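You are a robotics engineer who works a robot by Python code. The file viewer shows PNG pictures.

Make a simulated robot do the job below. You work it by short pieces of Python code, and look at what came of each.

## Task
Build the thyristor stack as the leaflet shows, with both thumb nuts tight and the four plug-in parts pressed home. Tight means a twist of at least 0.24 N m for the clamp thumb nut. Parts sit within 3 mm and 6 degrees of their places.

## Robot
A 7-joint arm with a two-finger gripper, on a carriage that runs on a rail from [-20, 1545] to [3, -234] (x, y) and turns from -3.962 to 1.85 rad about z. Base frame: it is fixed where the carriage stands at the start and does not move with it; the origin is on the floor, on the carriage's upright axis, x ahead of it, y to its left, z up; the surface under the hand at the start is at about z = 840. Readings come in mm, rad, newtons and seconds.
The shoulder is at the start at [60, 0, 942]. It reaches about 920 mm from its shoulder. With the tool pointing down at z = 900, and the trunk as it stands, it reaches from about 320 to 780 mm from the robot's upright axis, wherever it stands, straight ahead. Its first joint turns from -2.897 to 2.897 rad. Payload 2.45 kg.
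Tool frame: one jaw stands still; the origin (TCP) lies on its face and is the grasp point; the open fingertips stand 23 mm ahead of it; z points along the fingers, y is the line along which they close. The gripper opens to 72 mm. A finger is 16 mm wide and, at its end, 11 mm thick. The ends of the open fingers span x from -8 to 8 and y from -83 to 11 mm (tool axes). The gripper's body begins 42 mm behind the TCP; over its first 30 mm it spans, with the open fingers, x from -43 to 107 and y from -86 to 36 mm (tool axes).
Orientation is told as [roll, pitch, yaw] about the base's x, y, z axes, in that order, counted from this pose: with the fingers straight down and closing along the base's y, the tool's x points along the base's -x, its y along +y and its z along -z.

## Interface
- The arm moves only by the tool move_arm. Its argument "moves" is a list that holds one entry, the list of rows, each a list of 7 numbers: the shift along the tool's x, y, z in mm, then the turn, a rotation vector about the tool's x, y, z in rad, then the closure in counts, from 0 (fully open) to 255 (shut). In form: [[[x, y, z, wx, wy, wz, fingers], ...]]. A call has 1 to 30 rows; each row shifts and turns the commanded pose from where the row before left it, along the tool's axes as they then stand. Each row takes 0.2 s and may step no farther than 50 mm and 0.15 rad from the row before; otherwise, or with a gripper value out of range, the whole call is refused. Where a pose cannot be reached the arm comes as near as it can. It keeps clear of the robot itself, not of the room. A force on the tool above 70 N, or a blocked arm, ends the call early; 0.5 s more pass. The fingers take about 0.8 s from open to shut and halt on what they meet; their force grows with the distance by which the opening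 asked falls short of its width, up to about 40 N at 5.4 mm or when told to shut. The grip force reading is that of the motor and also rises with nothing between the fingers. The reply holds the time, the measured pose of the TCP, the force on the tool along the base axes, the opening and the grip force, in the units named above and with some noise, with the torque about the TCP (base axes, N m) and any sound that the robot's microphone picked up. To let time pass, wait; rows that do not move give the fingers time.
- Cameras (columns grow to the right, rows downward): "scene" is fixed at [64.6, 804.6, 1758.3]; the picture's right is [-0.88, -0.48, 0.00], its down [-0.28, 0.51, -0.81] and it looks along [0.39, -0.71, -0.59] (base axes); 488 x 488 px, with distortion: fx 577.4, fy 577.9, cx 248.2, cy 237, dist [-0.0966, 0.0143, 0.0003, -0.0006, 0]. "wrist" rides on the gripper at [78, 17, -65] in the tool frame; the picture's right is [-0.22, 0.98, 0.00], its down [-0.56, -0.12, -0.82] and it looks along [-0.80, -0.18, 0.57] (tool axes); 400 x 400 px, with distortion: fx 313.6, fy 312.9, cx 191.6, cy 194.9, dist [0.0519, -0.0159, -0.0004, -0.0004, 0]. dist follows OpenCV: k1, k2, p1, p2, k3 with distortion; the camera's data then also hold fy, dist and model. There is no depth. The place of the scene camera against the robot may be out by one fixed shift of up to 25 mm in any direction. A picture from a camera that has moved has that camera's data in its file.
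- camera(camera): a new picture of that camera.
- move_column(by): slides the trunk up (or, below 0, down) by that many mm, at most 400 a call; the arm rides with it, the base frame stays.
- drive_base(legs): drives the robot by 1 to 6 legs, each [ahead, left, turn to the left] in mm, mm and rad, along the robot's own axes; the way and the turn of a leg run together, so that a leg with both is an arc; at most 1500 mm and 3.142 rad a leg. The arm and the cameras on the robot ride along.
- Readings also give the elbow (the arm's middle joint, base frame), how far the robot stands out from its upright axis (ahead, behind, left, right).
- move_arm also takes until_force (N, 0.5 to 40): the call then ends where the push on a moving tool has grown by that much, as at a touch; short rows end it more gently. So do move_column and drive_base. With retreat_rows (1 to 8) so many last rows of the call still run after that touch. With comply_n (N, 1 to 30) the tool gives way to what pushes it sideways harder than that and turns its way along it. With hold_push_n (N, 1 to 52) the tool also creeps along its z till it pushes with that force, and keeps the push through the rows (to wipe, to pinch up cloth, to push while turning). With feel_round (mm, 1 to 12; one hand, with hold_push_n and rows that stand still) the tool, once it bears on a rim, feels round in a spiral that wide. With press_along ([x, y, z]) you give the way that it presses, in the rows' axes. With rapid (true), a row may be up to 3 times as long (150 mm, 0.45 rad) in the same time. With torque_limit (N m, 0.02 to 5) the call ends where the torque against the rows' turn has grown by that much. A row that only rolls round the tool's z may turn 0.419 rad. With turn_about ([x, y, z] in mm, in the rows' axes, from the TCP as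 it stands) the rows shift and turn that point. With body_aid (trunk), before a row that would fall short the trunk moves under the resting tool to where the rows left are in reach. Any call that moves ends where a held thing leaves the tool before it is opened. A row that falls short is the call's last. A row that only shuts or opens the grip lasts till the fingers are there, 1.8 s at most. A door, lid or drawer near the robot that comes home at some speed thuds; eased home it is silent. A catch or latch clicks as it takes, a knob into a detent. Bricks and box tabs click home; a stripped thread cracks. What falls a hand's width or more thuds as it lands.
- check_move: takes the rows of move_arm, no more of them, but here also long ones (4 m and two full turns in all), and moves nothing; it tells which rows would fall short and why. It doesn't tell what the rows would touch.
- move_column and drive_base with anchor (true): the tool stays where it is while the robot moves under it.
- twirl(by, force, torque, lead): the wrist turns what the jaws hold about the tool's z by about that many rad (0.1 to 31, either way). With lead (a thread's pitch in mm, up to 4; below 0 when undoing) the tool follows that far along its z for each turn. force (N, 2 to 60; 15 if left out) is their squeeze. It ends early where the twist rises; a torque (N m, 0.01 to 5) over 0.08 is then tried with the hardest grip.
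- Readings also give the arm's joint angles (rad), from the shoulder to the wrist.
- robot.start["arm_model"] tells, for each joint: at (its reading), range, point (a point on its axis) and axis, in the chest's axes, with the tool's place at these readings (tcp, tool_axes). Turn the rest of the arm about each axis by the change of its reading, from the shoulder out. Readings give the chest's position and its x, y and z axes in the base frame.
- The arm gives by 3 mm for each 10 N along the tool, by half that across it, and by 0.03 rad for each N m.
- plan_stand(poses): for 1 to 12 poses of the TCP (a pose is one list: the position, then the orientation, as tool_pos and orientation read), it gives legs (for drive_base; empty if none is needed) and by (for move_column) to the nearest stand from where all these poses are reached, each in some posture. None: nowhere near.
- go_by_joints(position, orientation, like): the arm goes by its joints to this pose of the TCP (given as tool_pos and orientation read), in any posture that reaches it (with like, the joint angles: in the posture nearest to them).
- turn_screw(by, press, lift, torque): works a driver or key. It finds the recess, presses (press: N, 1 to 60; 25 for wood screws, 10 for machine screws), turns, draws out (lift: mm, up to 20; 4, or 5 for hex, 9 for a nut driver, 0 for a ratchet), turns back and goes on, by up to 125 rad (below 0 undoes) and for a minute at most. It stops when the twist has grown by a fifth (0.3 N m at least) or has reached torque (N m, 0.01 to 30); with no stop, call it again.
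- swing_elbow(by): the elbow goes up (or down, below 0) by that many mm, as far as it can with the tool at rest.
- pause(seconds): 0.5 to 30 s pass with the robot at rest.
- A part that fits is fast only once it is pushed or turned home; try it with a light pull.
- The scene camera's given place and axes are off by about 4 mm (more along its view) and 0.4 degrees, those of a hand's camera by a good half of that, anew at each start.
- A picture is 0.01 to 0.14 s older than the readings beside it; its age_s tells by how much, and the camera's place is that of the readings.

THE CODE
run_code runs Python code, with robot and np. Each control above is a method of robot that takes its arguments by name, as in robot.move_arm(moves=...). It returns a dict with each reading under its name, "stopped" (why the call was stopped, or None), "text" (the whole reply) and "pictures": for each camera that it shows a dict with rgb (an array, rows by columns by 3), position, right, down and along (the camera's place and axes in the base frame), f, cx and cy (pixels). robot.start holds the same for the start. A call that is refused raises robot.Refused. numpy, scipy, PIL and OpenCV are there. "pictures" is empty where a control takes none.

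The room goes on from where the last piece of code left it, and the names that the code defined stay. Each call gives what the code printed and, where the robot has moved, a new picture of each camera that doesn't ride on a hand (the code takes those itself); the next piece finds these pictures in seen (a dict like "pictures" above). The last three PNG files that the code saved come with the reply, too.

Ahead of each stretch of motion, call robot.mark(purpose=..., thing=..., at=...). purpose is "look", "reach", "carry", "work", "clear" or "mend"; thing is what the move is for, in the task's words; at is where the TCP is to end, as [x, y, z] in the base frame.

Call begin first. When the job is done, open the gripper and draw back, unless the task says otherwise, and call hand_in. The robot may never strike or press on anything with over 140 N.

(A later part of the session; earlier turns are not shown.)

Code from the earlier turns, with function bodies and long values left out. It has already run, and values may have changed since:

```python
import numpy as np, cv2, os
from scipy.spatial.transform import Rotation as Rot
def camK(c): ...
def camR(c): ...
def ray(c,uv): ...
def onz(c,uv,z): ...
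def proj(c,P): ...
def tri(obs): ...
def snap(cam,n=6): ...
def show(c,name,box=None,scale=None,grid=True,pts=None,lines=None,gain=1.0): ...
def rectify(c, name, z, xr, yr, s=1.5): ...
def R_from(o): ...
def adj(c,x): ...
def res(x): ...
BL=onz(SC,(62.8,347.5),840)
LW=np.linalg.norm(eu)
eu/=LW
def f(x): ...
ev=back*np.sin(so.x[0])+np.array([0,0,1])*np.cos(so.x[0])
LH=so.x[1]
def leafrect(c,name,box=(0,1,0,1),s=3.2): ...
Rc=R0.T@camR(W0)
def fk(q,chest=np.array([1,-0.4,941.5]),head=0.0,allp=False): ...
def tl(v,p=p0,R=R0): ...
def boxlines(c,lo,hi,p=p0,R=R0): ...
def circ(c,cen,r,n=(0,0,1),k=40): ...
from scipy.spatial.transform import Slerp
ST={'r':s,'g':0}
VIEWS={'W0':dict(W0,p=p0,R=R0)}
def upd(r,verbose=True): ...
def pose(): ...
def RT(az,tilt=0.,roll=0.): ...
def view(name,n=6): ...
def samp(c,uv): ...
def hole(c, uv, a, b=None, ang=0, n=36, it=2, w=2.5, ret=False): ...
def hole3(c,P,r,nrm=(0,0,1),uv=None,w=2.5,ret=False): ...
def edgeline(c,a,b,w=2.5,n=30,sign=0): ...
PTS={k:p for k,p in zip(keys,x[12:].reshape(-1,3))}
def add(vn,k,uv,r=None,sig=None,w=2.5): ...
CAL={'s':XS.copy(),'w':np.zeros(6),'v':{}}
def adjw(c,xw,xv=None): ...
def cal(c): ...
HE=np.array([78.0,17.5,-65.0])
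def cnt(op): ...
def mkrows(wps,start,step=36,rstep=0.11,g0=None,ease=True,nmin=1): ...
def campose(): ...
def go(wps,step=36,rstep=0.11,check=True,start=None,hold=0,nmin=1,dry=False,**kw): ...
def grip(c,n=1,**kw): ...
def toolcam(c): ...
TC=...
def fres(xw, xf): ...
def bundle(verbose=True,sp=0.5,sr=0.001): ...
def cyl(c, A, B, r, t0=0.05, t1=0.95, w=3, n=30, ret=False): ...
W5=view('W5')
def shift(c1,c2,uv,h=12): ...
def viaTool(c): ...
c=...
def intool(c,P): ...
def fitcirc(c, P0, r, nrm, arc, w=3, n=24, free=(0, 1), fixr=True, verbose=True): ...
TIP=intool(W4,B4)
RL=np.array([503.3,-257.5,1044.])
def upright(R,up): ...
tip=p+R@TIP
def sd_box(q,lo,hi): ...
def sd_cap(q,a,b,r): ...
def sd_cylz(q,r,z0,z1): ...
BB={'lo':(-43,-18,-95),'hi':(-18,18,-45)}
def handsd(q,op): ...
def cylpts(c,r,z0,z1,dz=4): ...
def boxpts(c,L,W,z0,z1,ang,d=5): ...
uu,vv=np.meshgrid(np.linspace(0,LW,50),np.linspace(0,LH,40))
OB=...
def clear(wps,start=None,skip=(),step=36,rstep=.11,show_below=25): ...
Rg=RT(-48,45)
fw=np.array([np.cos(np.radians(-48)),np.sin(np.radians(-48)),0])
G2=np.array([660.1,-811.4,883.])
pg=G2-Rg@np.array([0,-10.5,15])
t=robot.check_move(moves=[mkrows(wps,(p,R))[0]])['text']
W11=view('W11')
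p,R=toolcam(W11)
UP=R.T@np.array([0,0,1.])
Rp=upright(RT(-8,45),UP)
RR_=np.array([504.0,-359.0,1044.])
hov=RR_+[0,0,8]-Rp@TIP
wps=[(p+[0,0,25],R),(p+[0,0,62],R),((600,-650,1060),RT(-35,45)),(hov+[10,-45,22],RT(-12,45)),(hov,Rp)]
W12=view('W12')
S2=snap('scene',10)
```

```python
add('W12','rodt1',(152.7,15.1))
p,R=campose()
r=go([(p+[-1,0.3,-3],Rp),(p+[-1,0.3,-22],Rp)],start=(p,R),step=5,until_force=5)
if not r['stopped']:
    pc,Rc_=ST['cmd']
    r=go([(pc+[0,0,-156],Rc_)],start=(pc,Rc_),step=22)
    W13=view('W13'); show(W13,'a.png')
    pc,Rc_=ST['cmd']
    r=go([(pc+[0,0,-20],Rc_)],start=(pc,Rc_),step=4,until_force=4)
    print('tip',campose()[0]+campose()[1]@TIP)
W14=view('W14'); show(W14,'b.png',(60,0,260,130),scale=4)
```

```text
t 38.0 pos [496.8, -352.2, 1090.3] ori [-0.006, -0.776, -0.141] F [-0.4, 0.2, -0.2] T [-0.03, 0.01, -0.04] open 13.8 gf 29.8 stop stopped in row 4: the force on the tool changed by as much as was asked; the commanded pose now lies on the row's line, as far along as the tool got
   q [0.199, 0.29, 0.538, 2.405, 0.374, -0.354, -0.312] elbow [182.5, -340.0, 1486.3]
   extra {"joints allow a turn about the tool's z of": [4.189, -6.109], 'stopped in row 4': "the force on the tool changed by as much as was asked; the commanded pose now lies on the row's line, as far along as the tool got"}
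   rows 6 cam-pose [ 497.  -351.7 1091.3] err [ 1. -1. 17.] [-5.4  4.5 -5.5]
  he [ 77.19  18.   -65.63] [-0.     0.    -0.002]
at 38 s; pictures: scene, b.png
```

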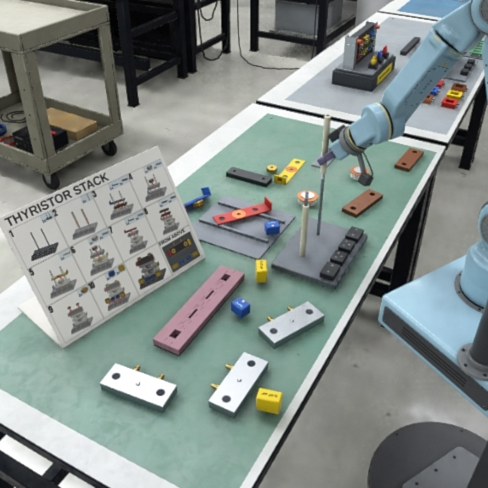

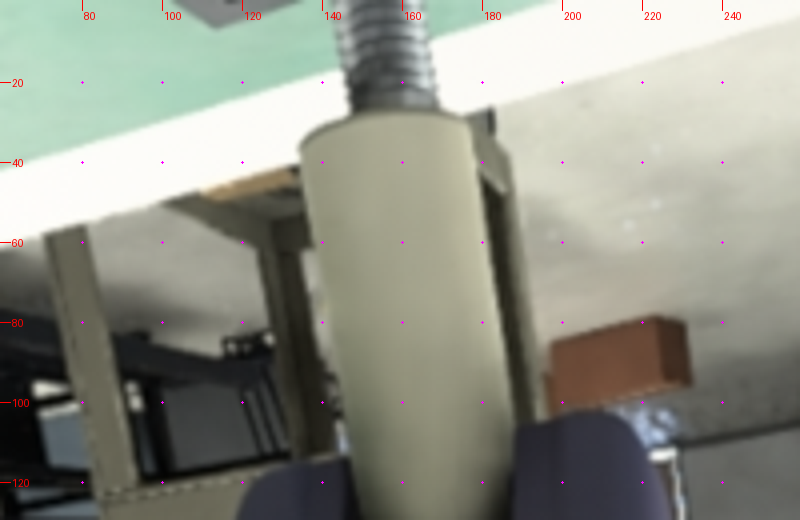

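```python
S3=snap('scene',20); cs=cal(S3)
def prof(c,A,B,half=14,n=30,ds=.25):
    A=np.array(A,float);B=np.array(B,float); d=(B-A)/np.linalg.norm(B-A); N=np.cross(d,A-c['position']);N/=np.linalg.norm(N)
    ss=np.arange(-half,half+.01,ds); P=A+np.linspace(0,1,n)[:,None,None]*(B-A)+ss[None,:,None]*N
    return ss,samp(c,proj(c,P.reshape(-1,3)).reshape(n,-1,2)).mean(0),N
def cen(ss,S):
    ch=S[:,0]/S[:,1]; bg=(ch[:8].mean()+ch[-8:].mean())/2; w=np.clip(ch-bg,0,None); return (w*ss).sum()/w.sum()
import matplotlib; matplotlib.use('Agg'); import matplotlib.pyplot as plt
fig,ax=plt.subplots(2,2,figsize=(12,8))
for a,(nm,A,B) in zip(ax.ravel(),[('sleeve2 low',(504,-359,1047),(504,-359,1056)),('rodR',(504,-359,990),(504,-359,1022)),('sleeve1',(502.7,-259.3,940),(502.7,-259.3,990)),('rodL',(502.7,-259.3,1011),(502.7,-259.3,1020))]):
    ss,S,N=prof(cs,A,B); a.plot(ss,S); a.set_title(nm); a.grid(); print(nm,N,cen(ss,S))
plt.savefig('a.png')
show(W14,'b.png',(120,0,200,60),scale=12)
c=cal(W14); p,R=toolcam(W14); tip=p+R@TIP
cyl(c,tip,tip+147*(R@UP),7.2,0.02,0.15); print(tip)
```

```text
Traceback (most recent call last):
  File "code28", line 9, in <module>
    import matplotlib; matplotlib.use('Agg'); import matplotlib.pyplot as plt
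    ^^^^^^^^^^^^^^^^^
ModuleNotFoundError: No module named 'matplotlib'
at 38 s; pictures: none, as the robot has not moved
```

```python
for nm,A,B in [('sleeve2 low',(504,-359,1047),(504,-359,1056)),('sleeve2 high',(504,-359,1120),(504,-359,1150)),('rodR',(504,-359,990),(504,-359,1022)),('sleeve1',(502.7,-259.3,940),(502.7,-259.3,975)),('rodL',(502.7,-259.3,1011),(502.7,-259.3,1020))]:
    ss,S,N=prof(cs,A,B); print(nm,N,round(cen(ss,S),2)); print('  ',S.mean(1)[::4].round().astype(int))
    g=S.mean(1); w=np.clip((g[:8].mean()+g[-8:].mean())/2-g,0,None); print('   dark centre',round((w*ss).sum()/w.sum(),2))
show(W14,'b.png',(120,0,200,60),scale=12)
c=cal(W14); p,R=toolcam(W14); tip=p+R@TIP
cyl(c,tip,tip+147*(R@UP),7.2,0.02,0.15); print(tip)
```

```text
sleeve2 low [ 0.936  0.353 -0.   ] 2.15
   [155 155 154 155 155 155 153 148 141 132 125 121 123 128 134 140 145 151 157 164 171 175 177 173 166 159 155 154 155]
   dark centre -2.37
sleeve2 high [ 0.936  0.353 -0.   ] 1.64
   [ 80  82  85  90  97 104 110 109  97  82  74  74  82  92 101 111 121 131 140 151 163 174 181 180 171 163 158 157 158]
   dark centre -6.6
rodR [ 0.936  0.353 -0.   ] 3.8
   [158 158 158 158 158 159 159 161 162 158 144 123 101  86  80  82  89 101 116 133 147 157 161 161 160 160 160 159 159]
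   dark centre 0.66
sleeve1 [ 0.925  0.381 -0.   ] -1.98
   [151 151 151 151 151 149 146 139 130 123 118 118 121 125 130 136 140 145 151 157 163 167 167 164 160 157 156 156 157]
   dark centre -3.15
rodL [ 0.925  0.381 -0.   ] -4.67
   [116 114 115 116 116 117 117 119 121 122 118 108  98  89  84  82  83  88  96 106 115 123 128 130 132 134 136 138 140]
   dark centre -1.18
   lateral dir [ 0.35  0.94 -0.01] offset at A 0.19 at B -2.89 median -0.2 dia 15.77 rms 0.18
[ 504.833 -359.927 1044.92 ]
at 38 s; pictures: b.png
```

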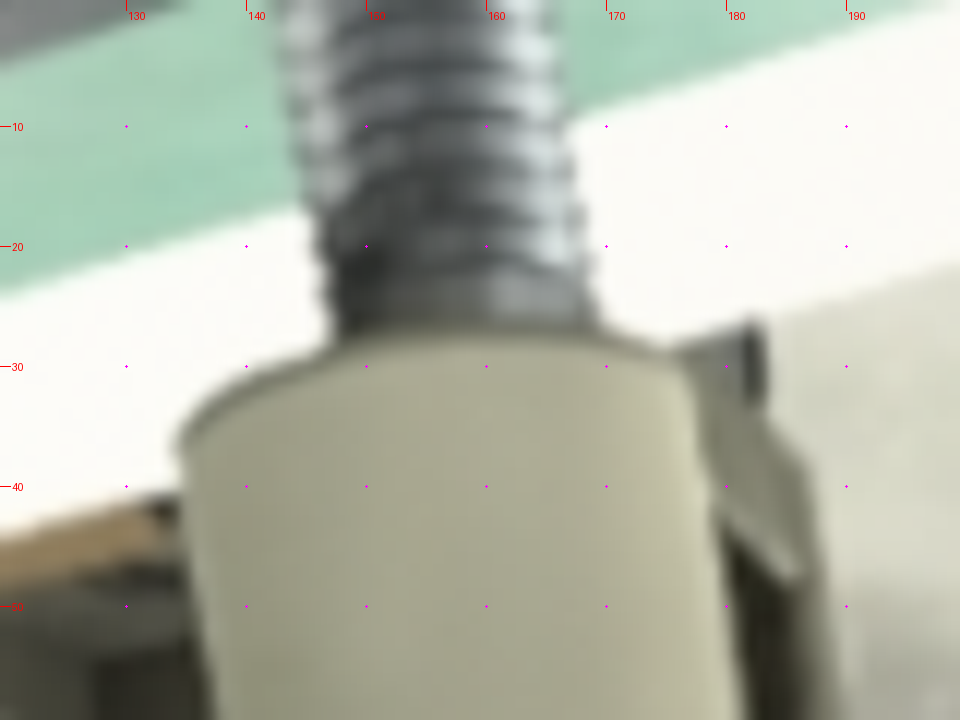

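```python
p,R=campose()
R2=Rot.from_rotvec([0.004,-0.002,0]).as_matrix()@R
r=go([(p+[-1.9,1.8,0.5],R2),(p+[-1.9,1.8,-3],R2),(p+[-1.9,1.8,-16],R2)],start=(p,R),step=3.5,until_force=6,nmin=6)
W15=view('W15'); show(W15,'b.png',(60,0,260,130),scale=4)
```

```text
t 39.8 pos [493.2, -349.3, 1074.7] ori [-0.006, -0.776, -0.141] F [0.1, 0.1, -0.9] T [-0.02, 0.0, -0.01] open 13.8 gf 30.1 stop None
   q [0.187, 0.332, 0.532, 2.428, 0.386, -0.428, -0.293] elbow [195.3, -348.8, 1480.4]
   extra {"joints allow a turn about the tool's z of": [4.189, -6.109]}
   rows 7 cam-pose [ 493.9 -351.2 1073.3] err [-1.2 -1.3 -2. ] [-1.3 -0.   0.4]
  he [ 78.35  15.71 -63.25] [-0.001  0.     0.001]
at 40 s; pictures: scene, b.png
```

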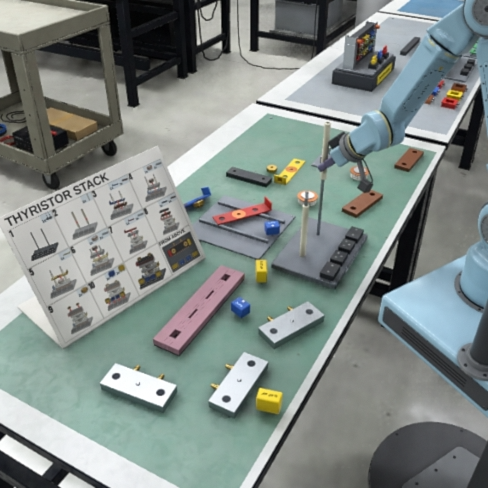

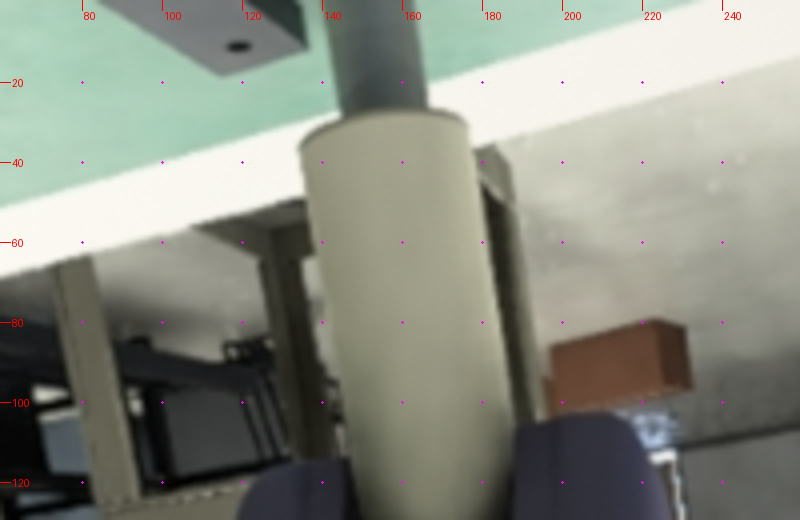

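```python
pc,Rc_=ST['cmd']
r=go([(pc+[0.3,0,-158],Rc_)],start=(pc,Rc_),step=22)
W16=view('W16'); show(W16,'a.png')
pc,Rc_=ST['cmd']
r=go([(pc+[0,0,-20],Rc_)],start=(pc,Rc_),step=4,until_force=4)
print('tip',campose()[0]+campose()[1]@TIP)
W17=view('W17'); show(W17,'b.png',(60,0,300,130),scale=4)
show(S2,'c.png',(310,110,380,190),lines=sum([boxlines(cal(S2),lo,hi,*toolcam(W12)) for lo,hi in [((-19,-60,-72),(19,28,-42)),((-43,-18,-95),(-18,18,-45)),((-8,0,-42),(8,11,23))]],[])+[circ(cal(S2),tl((0,0,z),*toolcam(W12)),37,toolcam(W12)[1][:,2]) for z in (-75,-100)],scale=13,gain=1.5)
```

```text
t 42.0 pos [494.1, -351.1, 918.0] ori [0.001, -0.776, -0.143] F [2.1, 2.5, -1.0] T [-0.04, -0.12, 0.02] open 13.8 gf 30.1 stop None
   q [0.119, 0.831, 0.459, 2.456, 0.443, -1.018, -0.18] elbow [327.6, -432.9, 1352.8]
   extra {"joints allow a turn about the tool's z of": [4.363, -5.585]}
   rows 9 cam-pose [ 494.5 -350.5  918. ] err [-0.9 -0.6  0.7] [ 3.2 -2.   3.7]
  he [ 77.97  18.07 -64.59] [-0.002  0.001  0.002]
t 43.6 pos [494.6, -349.8, 905.8] ori [0.001, -0.777, -0.145] F [-0.5, -0.8, 0.6] T [-0.01, -0.05, -0.01] open 13.8 gf 30.0 stop stopped in row 5: the force on the tool changed by as much as was asked; the commanded pose now lies on the row's line, as far along as the tool got
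   q [0.112, 0.866, 0.45, 2.447, 0.445, -1.047, -0.173] elbow [336.3, -433.0, 1344.8]
   extra {"joints allow a turn about the tool's z of": [4.363, -5.585], 'stopped in row 5': "the force on the tool changed by as much as was asked; the commanded pose now lies on the row's line, as far along as the tool got"}
   rows 6 cam-pose [ 494.6 -350.4  906.2] err [-0.9 -0.5  8.9] [4.  0.5 1.9]
tip [ 502.464 -358.222  859.756]
  he [ 77.61  16.82 -65.37] [0.001 0.001 0.001]
at 44 s; pictures: scene, a.png, b.png, c.png
```

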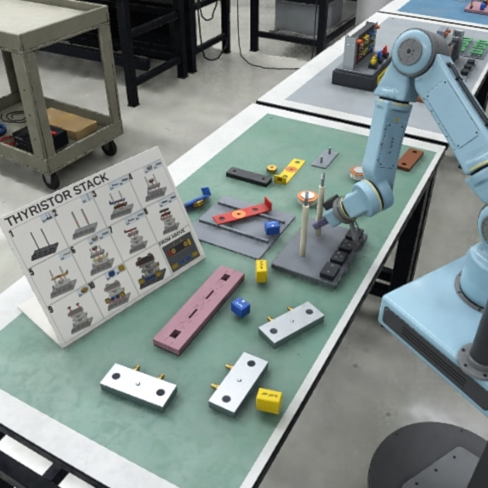

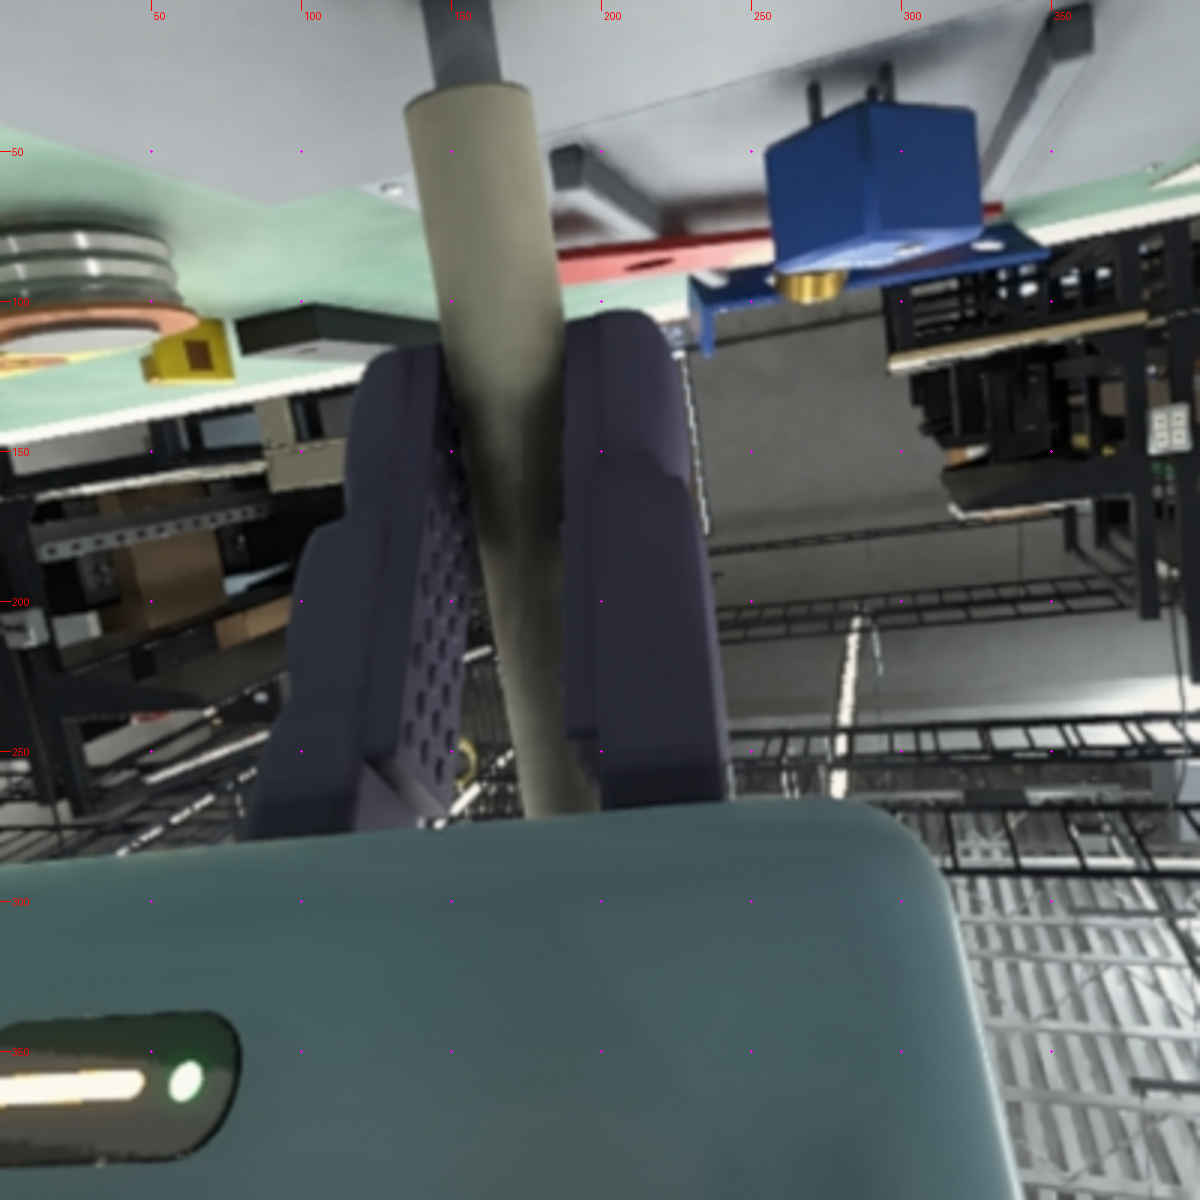

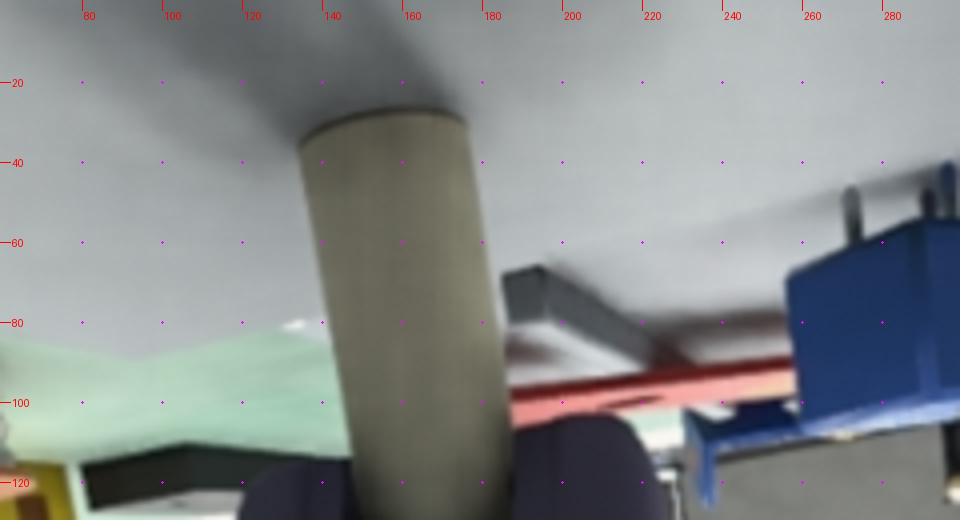

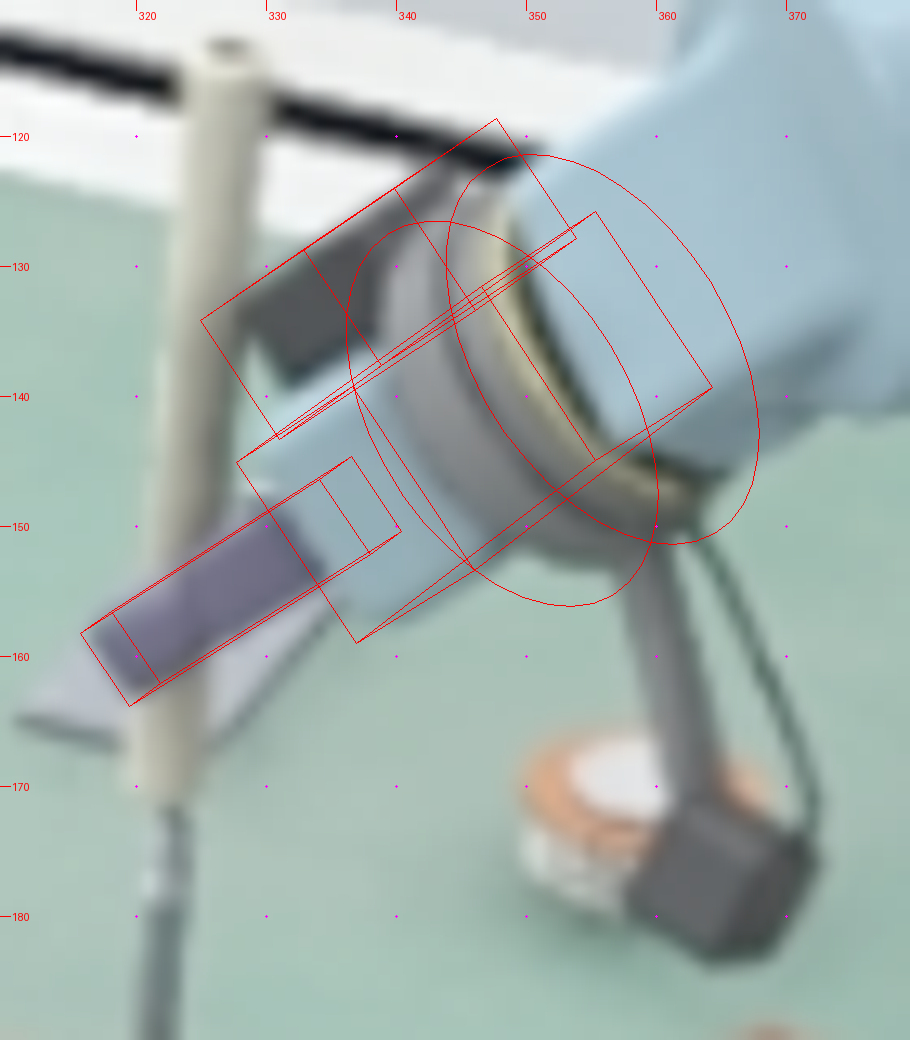

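```python
OB['rodR']=np.vstack([cylpts((503.3,-358.7),4,859,1044),cylpts((503.3,-358.7),7.3,859,1007)])
def est():
    p,R=campose(); p2,R2=pose()
    return (p+p2)/2, R@Rot.from_rotvec(Rot.from_matrix(R.T@R2).as_rotvec()*0.3).as_matrix()
def fixview(c):
    p,R=toolcam(c); c['position']=c['position']+(c['p']-p)/2; c['fixed']=True
for n,c in VIEWS.items():
    if n[0]=='W' and not c.get('fixed'): fixview(c)
def view(name,n=6):
    c=snap('wrist',n); p,R=pose(); c['p']=p;c['R']=R; fixview(c); VIEWS[name]=c; return c
def upd(r,verbose=True):
    ST['r']=r
    if verbose:
        print('t',r.get('time'),'pos',r['tool_pos'],'F',r.get('mean force',r['contact_force']),'T',r['torque'],'open',r['opening'],'gf',r['grasp_force'],'q',np.round(r['joint angles'],2),('STOP '+r['stopped'][:150]) if r['stopped'] else '')
        known={'time','tool_pos','orientation','contact_force','torque','opening','grasp_force','joint angles','elbow','trunk travel left (down, up)','robot x, y, heading','stands out','chest position','chest axes','stopped','text','pictures','mean force',"joints allow a turn about the tool's z of"}
        ex={k:v for k,v in r.items() if k not in known and not k.startswith('stopped in')}
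        if ex: print('   extra',ex)
    return r
def go(wps,step=36,rstep=0.11,check=True,start=None,hold=0,nmin=1,dry=False,**kw):
    # start None: from the tracked commanded pose; 'est': from the measured pose
    cmd0=ST['cmd'] or est()
    if start is None: start=cmd0
    elif isinstance(start,str): start=est()
    rows,poses=mkrows(wps,start,step,rstep,nmin=nmin)
    rows+=[[0.]*6+[rows[-1][6]]]*hold
    if check or dry:
        t=robot.check_move(moves=[rows[:30]])['text']
        if dry: print(len(rows),t); return
        if 'every row is in reach' not in t: print('CHECK:',t); raise RuntimeError('reach')
    done=len(rows)
    for i in range(0,len(rows),30):
        r=robot.move_arm(moves=[rows[i:i+30]],**kw)
        if r['stopped']:
            import re; m=re.search(r'row (\d+)',r['stopped']); done=i+(int(m.group(1)) if m else 1); break
    upd(r); ST['g']=rows[done-1][6]
    pc,Rq=cmd0; hist=[(pc,Rq)]
    for row in rows[:done]:
        pc=pc+Rq@np.array(row[:3]); Rq=Rq@Rot.from_rotvec(row[3:6]).as_matrix(); hist.append((pc,Rq))
    p,R=est()
    if r['stopped']:
        d=hist[-1][0]-hist[-2][0]; n=np.linalg.norm(d)
        if n>1e-6: pc=pc+d/n*((p-pc)@d/n)
    if any(k in kw for k in ['hold_push_n','comply_n']): pc,Rq=p,R
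    ST['cmd']=(pc,Rq)
    print('   rows',len(rows),'est',p.round(1),'err',(p-poses[-1][0]).round(1),(Rot.from_matrix(R@poses[-1][1].T).as_rotvec()*1e3).round(1),'est-cmd',(p-pc).round(1))
    return r
ST['cmd']=est()
bundle(['br1a','br1b','rodt1','rodt2','yh','thy'],sp=0.6)
def plateframe(a,b):
    c=(a+b)/2; u=(a-b)/np.linalg.norm(a-b); return c,u
c,u=plateframe(PTS['br1a'],PTS['br1b']); v=np.cross([0,0,1],u)
for uv in [(201,55),(338,53.7),(202.5,3),(359.5,2.5)]:
    P=onz(cal('W1'),uv,c[2]); print(((P-c)@u).round(1),((P-c)@v).round(1))
P=onz(cal('W0'),(120,58.2),c[2]); print(((P-c)@u).round(1),((P-c)@v).round(1), 'bottom',[ (z,proj(cal('W0'),[P[0],P[1],z]).round(1)) for z in (840,842,844)],'obs (121,50.7)')
```

```text
cost 17.9 n 241 scene [  4.611 -11.588 -13.194] [6.109 2.72  7.958] 
wrist [-0.03   0.255 -2.26 ] [-5.499  0.841  2.029] sd [0.514 0.556 0.729] [1.862 1.765 1.597] fing [ -0.027  -0.079  -0.106   7.714   0.897 -30.91 ]
  W0 [ 0.38 -0.05  0.34] [ 0.07 -0.66  0.11]
  W1 [-0.05 -0.03  0.15] [-0.33 -0.02 -0.01]
  W10 [0.08 0.04 0.43] [-0.11 -0.07  0.01]
  W12 [-0.03  0.2  -0.26] [0.05 0.08 0.06]
  W2 [-0.04 -0.15 -0.51] [ 0.39  0.16 -0.05]
  W3 [-0.25 -0.01 -0.07] [-0.05  0.05 -0.13]
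  W6 [-0.01  0.03 -0.05] [0.01 0.02 0.01]
  br1a [ 472.5 -530.7  853.5] [0.9 0.8 0.8]
  br1b [ 449.8 -628.1  853.5] [0.8 0.8 0.8]
  yh [ 728.7 -709.7  843.8] [1.1 1.1 0.7]
  rodt1 [ 504.6 -358.  1044.2] [1.2 0.8 0.8]
  thy [ 605.  -512.5  866. ] [1.1 0.9 0.9]
  rodt2 [ 502.9 -258.6 1043.9] [2.4 1.  1.2]
-69.5 -24.9
69.9 -24.4
-69.6 24.0
69.8 23.4
70.3 25.9 bottom [(840, array([121.5,  50.8])), (842, array([121.3,  51.9])), (844, array([121.1,  52.9]))] obs (121,50.7)
at 44 s; pictures: none, as the robot has not moved
```

```python
def grip(c,n=1,**kw):
    r=upd(robot.move_arm(moves=[[[0.]*6+[int(c)]]*n],**kw)); ST['g']=int(c)
    return r
def azof(u): return np.degrees(np.arctan2(u[1],u[0]))
p,R=ST['cmd']
Rg=RT(azof(u),0); pg=np.r_[c[:2],845.5+23]+Rg[:,1]*(25+4)
wps=[(p+[-26,7,14],RT(-8,35),cnt(30)),((452,-400,965),RT(8,20),cnt(45)),((440,-530,960),RT(60,3),cnt(62)),(pg+[0,0,40],Rg,cnt(63)),(pg,Rg,cnt(63))]
ST['g']=cnt(28); clear(wps); t=robot.check_move(moves=[mkrows(wps,(p,R),rstep=.13)[0]])['text']; print(t)
if 'every row' in t:
    robot.mark(purpose='clear',thing='insulating sleeve 2',at=list(wps[0][0]))
    grip(cnt(28))
    robot.mark(purpose='reach',thing='lower brown insulating block',at=list(pg))
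    go(wps,rstep=.13)
    W18=view('W18'); show(W18,'a.png',pts=proj(cal(W18),[PTS['br1a'],PTS['br1b']]))
```

```text
clearances [((0.5, 0.25), ('rodR', 'fix')), ((2.8, 19), ('br1', 'fix')), ((5.3, 0.25), ('rodR', 'box')), ((8.2, 19), ('br1', 'mov')), ((10.4, 0.25), ('sockets', 'cam')), ((11.5, 1), ('rodR', 'mov')), ((20.6, 0.25), ('rodR', 'body')), ((22.0, 0.25), ('sockets', 'brk'))] rows 19
every row is in reach
t 44.1 pos [494.6, -349.8, 905.7] F [-0.24, -0.32, 0.28] T [-0.03, 0.02, 0.01] open 27.6 gf 0.1 q [ 0.11  0.87  0.45  2.45  0.44 -1.05 -0.17] 
t 47.8 pos [432.9, -572.2, 866.0] F [0.2, 0.1, 0.2] T [-0.01, -0.02, 0.03] open 62.1 gf 0.0 q [ 0.42  0.91  0.32  1.89 -0.74  0.52 -1.64] 
   rows 16 est [ 432.9 -572.1  866.7] err [ 0.   0.7 -1.8] [ 1.9  2.3 -5.9] est-cmd [ 0.   0.7 -1.8]
at 48 s; pictures: scene, a.png
```

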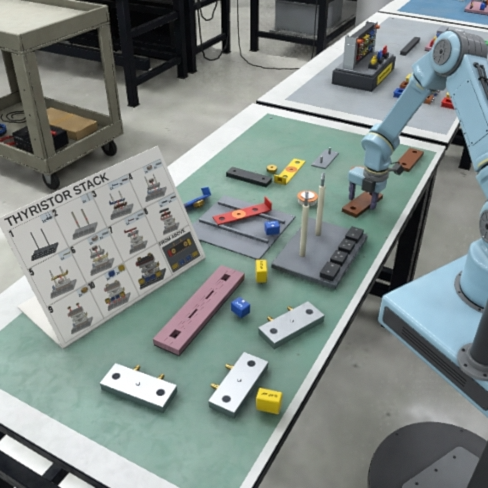

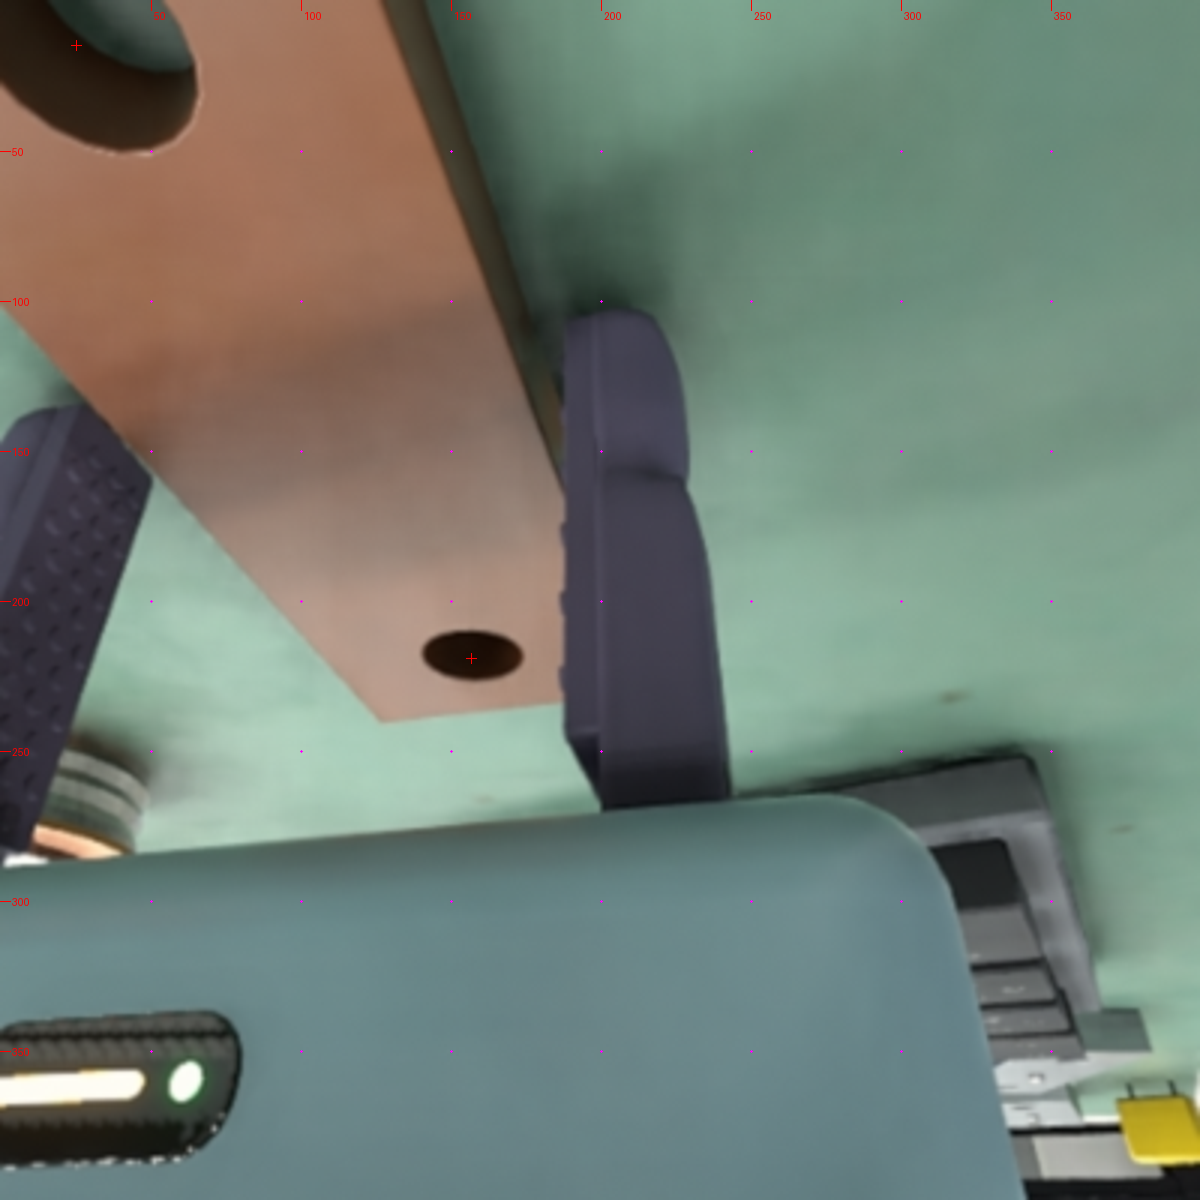

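```python
def shut(dy=0,dz=0,dx=0,pre=None,c=255):
    p,R=ST['cmd']; rows=[]
    if dy or dz or dx: rows.append([float(dx),float(dy),float(dz),0.,0.,0.,ST['g'] if pre is None else pre])
    rows.append([0.]*6+[c])
    r=upd(robot.move_arm(moves=[rows])); ST['g']=c; ST['cmd']=(p+R@np.array([dx,dy,dz]),R); return r
def tcam(c):
    t=adjw(TC,CAL['w']); t['rgb']=c['rgb']; return t
def holes_in_hand(c,ztop,xc=0,yc=-25,r=8.1,near_arc=(95,235),w=6):
    t=tcam(c)
    F,pf=fitcirc(t,(xc-50,yc,ztop),r,(0,0,-1),(0,350),w=w,fixr=False)
    Nn,pn=fitcirc(t,(xc+50,yc,ztop),r,(0,0,-1),near_arc,w=w*2.5)
    print('   spacing',np.linalg.norm(F-Nn).round(2))
    return F,Nn,np.vstack([pf,pn])
add('W18','br1a',(157,218),8.1)
shut(dy=-3,dz=-1.5,pre=cnt(56))
W19=view('W19'); ztop=intool(W19,PTS['br1a'])[2]; print(ztop)
F,Nn,pts=holes_in_hand(W19,ztop)
show(W19,'a.png',(0,0,260,280),pts=pts)
```

```text
W18 br1a [157.16 218.27] d [0.2 0.3] r 8.19
t 48.8 pos [435.4, -574.2, 869.2] F [0.0, 0.3, 0.3] T [0.0, 0.03, 0.0] open 49.6 gf 39.0 q [ 0.42  0.91  0.32  1.88 -0.74  0.53 -1.65] 
15.933692744226752
   circle [-50.06 -25.04  15.93] r 8.35 res 0.11
   circle [ 49.61 -25.06  15.93] r 8.1 res 0.27
   spacing 99.67
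at 49 s; pictures: scene, a.png
```

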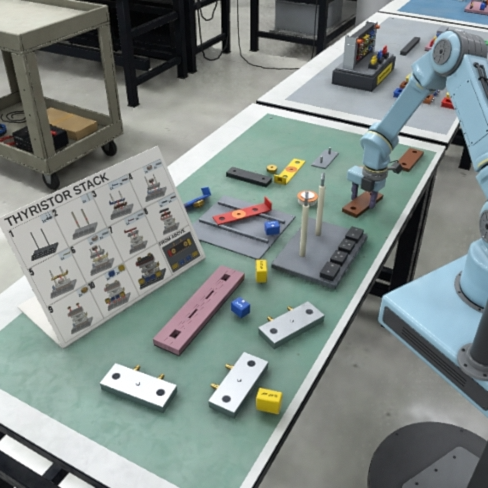

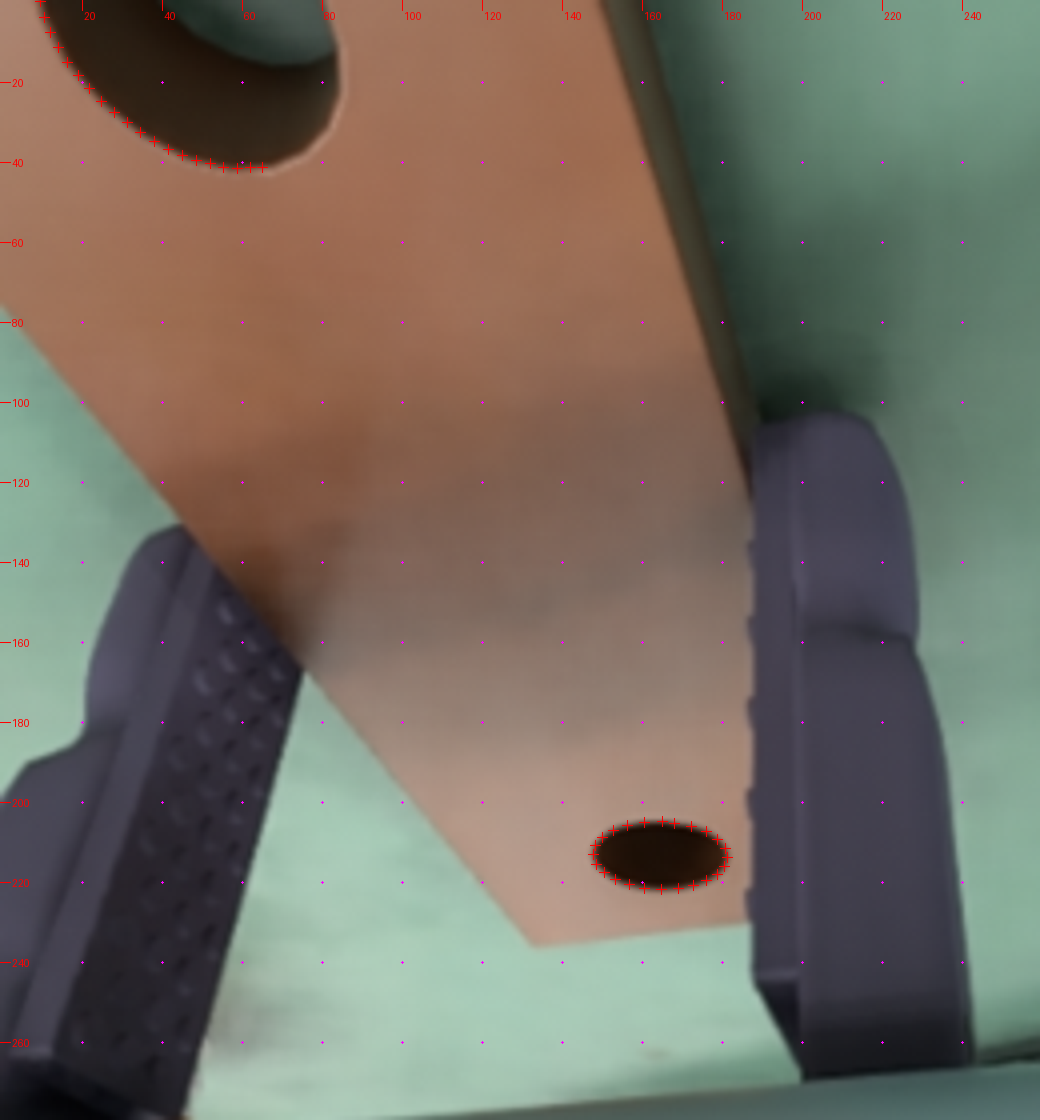

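```python
del OB['br1']
RL=np.array([502.7,-258.9,1044.]); RR_=np.array([503.9,-358.8,1044.])
def plate_pose(F,Nn,zbot_tool,zworld,flip=False,up=None):
    # tool pose that puts hand-frame holes F (far), Nn (near) on the rods, underside at zworld
    A,B=(RL,RR_) if not flip else (RR_,RL)
    e=(F-Nn)/np.linalg.norm(F-Nn); w=np.array([0,0,-1.]) if up is None else up; w=w-e*(w@e); w/=np.linalg.norm(w)
    E=(A-B)/np.linalg.norm(A-B); Z=np.array([0,0,1.])
    R=np.c_[E,np.cross(Z,E),Z]@np.c_[e,np.cross(w,e),w].T
    m=(F+Nn)/2; p=(A+B)/2-R@m; p[2]=zworld+(zbot_tool-m[2])-(R@m)[2]
    return p,R
TH=12.3
ph,Rh=plate_pose(F,Nn,ztop+TH,1051); print(ph,azof(-Rh[:,0]))
p,R=ST['cmd']
wps=[(p+[0,0,50],R),((460,-500,1060),RT(85)),(ph+[0,-50,35],Rh),(ph+[0,-3,14],Rh),(ph,Rh)]
def clear_held(wps,P,start=None,skip=(),step=36,rstep=.11):
    start=start or ST['cmd']; rows,poses=mkrows(wps,start,step,rstep); out={}
    from scipy.spatial import cKDTree
    poses=[start]+poses
    for k,O in OB.items():
        if k in skip: continue
        T=cKDTree(O)
        for i in range(len(poses)-1):
            for t in (.33,.66,1):
                Q=(poses[i][0]+P@poses[i][1].T)*(1-t)+(poses[i+1][0]+P@poses[i+1][1].T)*t
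                d=T.query(Q)[0].min()
                if d<30 and d<out.get(k,(1e9,))[0]: out[k]=(round(float(d),1),round(i+t,1))
    print('  held clearances',out,'rows',len(rows))
HELD=boxpts((0,-25),140,50,ztop,ztop+TH,0)
clear_held(wps,HELD); clear(wps)
robot.mark(purpose='carry',thing='lower brown insulating block',at=list(ph-[0,0,192]))
go(wps)
W20=view('W20'); show(W20,'a.png')
```

```text
[ 478.254 -309.372 1079.234] 90.6771569571472
  held clearances {'rodL': (7.1, 13), 'rodR': (7.0, 13)} rows 13
  clearances [] rows 13
t 51.9 pos [477.8, -309.7, 1078.7] F [-0.1, 0.4, -1.9] T [-0.01, 0.01, 0.0] open 49.6 gf 39.0 q [ 0.14  0.43  0.67  2.04 -0.61  0.92 -1.59] 
   rows 13 est [ 477.9 -309.1 1079.3] err [-0.4  0.3  0. ] [3.  1.8 0.5] est-cmd [-0.4  0.3  0. ]
at 52 s; pictures: scene, a.png
```

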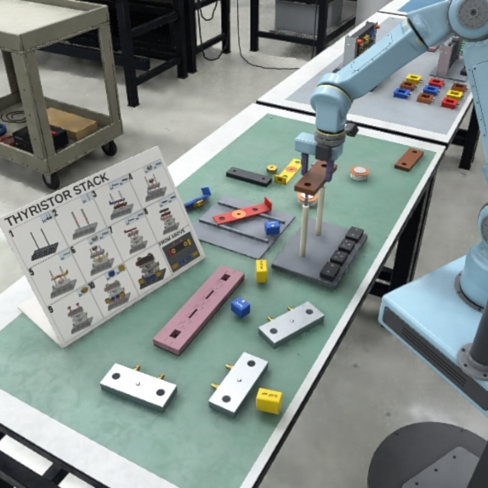

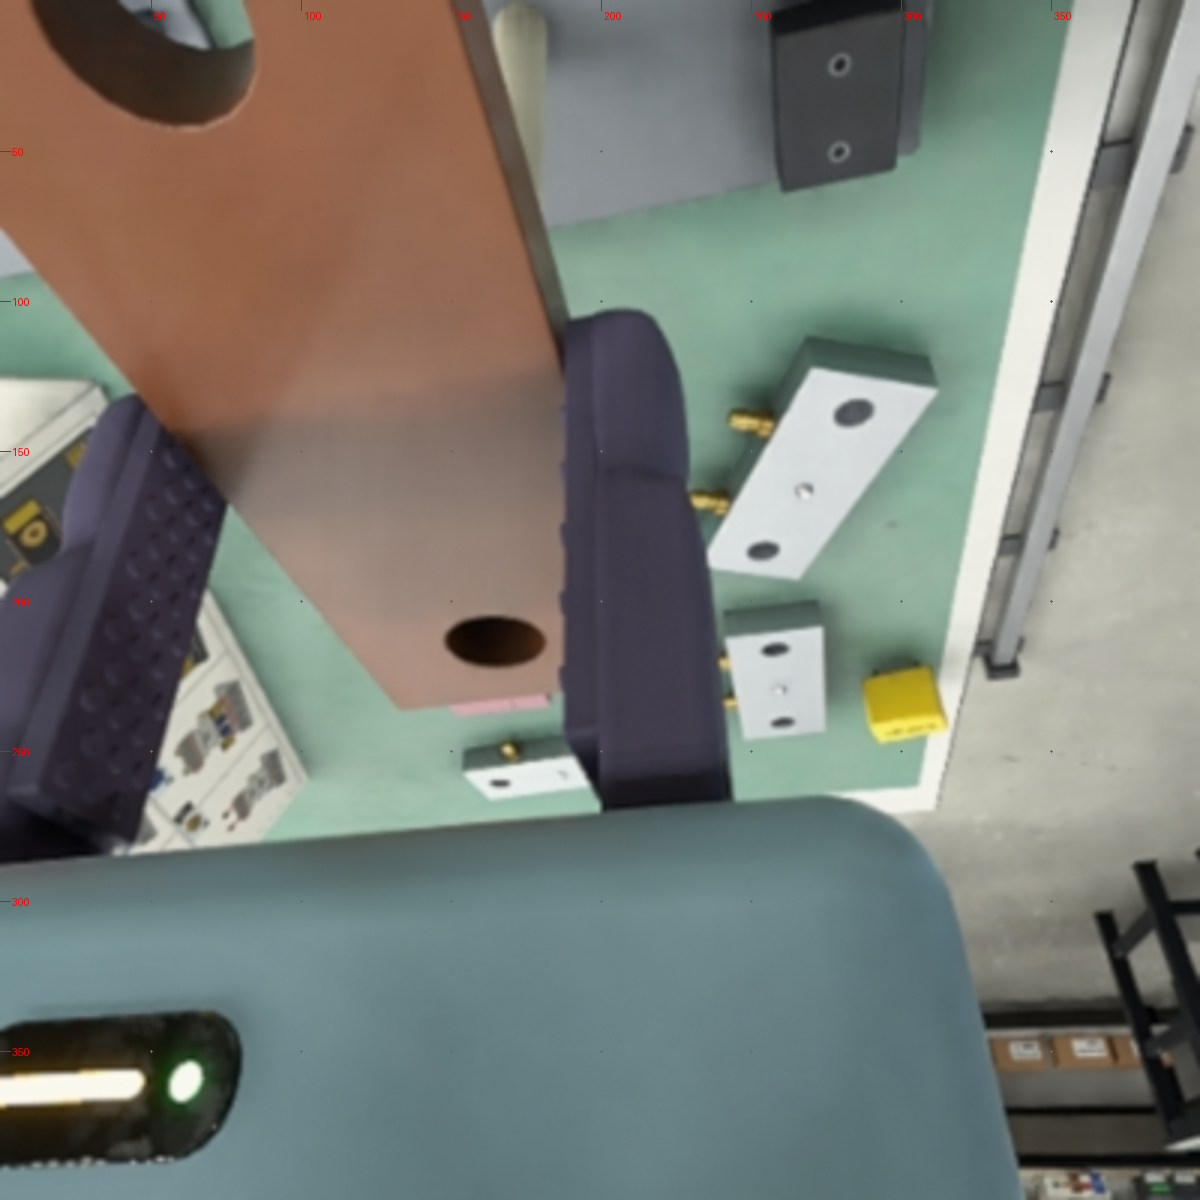

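```python
p,R=ST['cmd']
r=go([(p+[0,0,-38],R)],step=8,until_force=5)
W21=view('W21'); c=cal(W21)
show(W21,'a.png',(0,0,100,100),pts=proj(c,[RR_]),scale=8)
show(W21,'b.png',(130,195,200,275),pts=proj(c,[RL]),scale=10)
S4=snap('scene',12); show(S4,'c.png',(290,90,370,210),gain=1.5)
```

```text
t 53.8 pos [477.8, -310.9, 1040.8] F [0.2, -0.9, -2.0] T [0.0, 0.01, 0.01] open 49.6 gf 38.8 q [ 0.1   0.5   0.62  2.08 -0.65  0.81 -1.49] 
   rows 6 est [ 478.4 -310.3 1041.2] err [ 0.2 -0.9 -0. ] [ 4.5  0.3 -0.7] est-cmd [ 0.2 -0.9 -0. ]
at 54 s; pictures: scene, a.png, b.png, c.png
```

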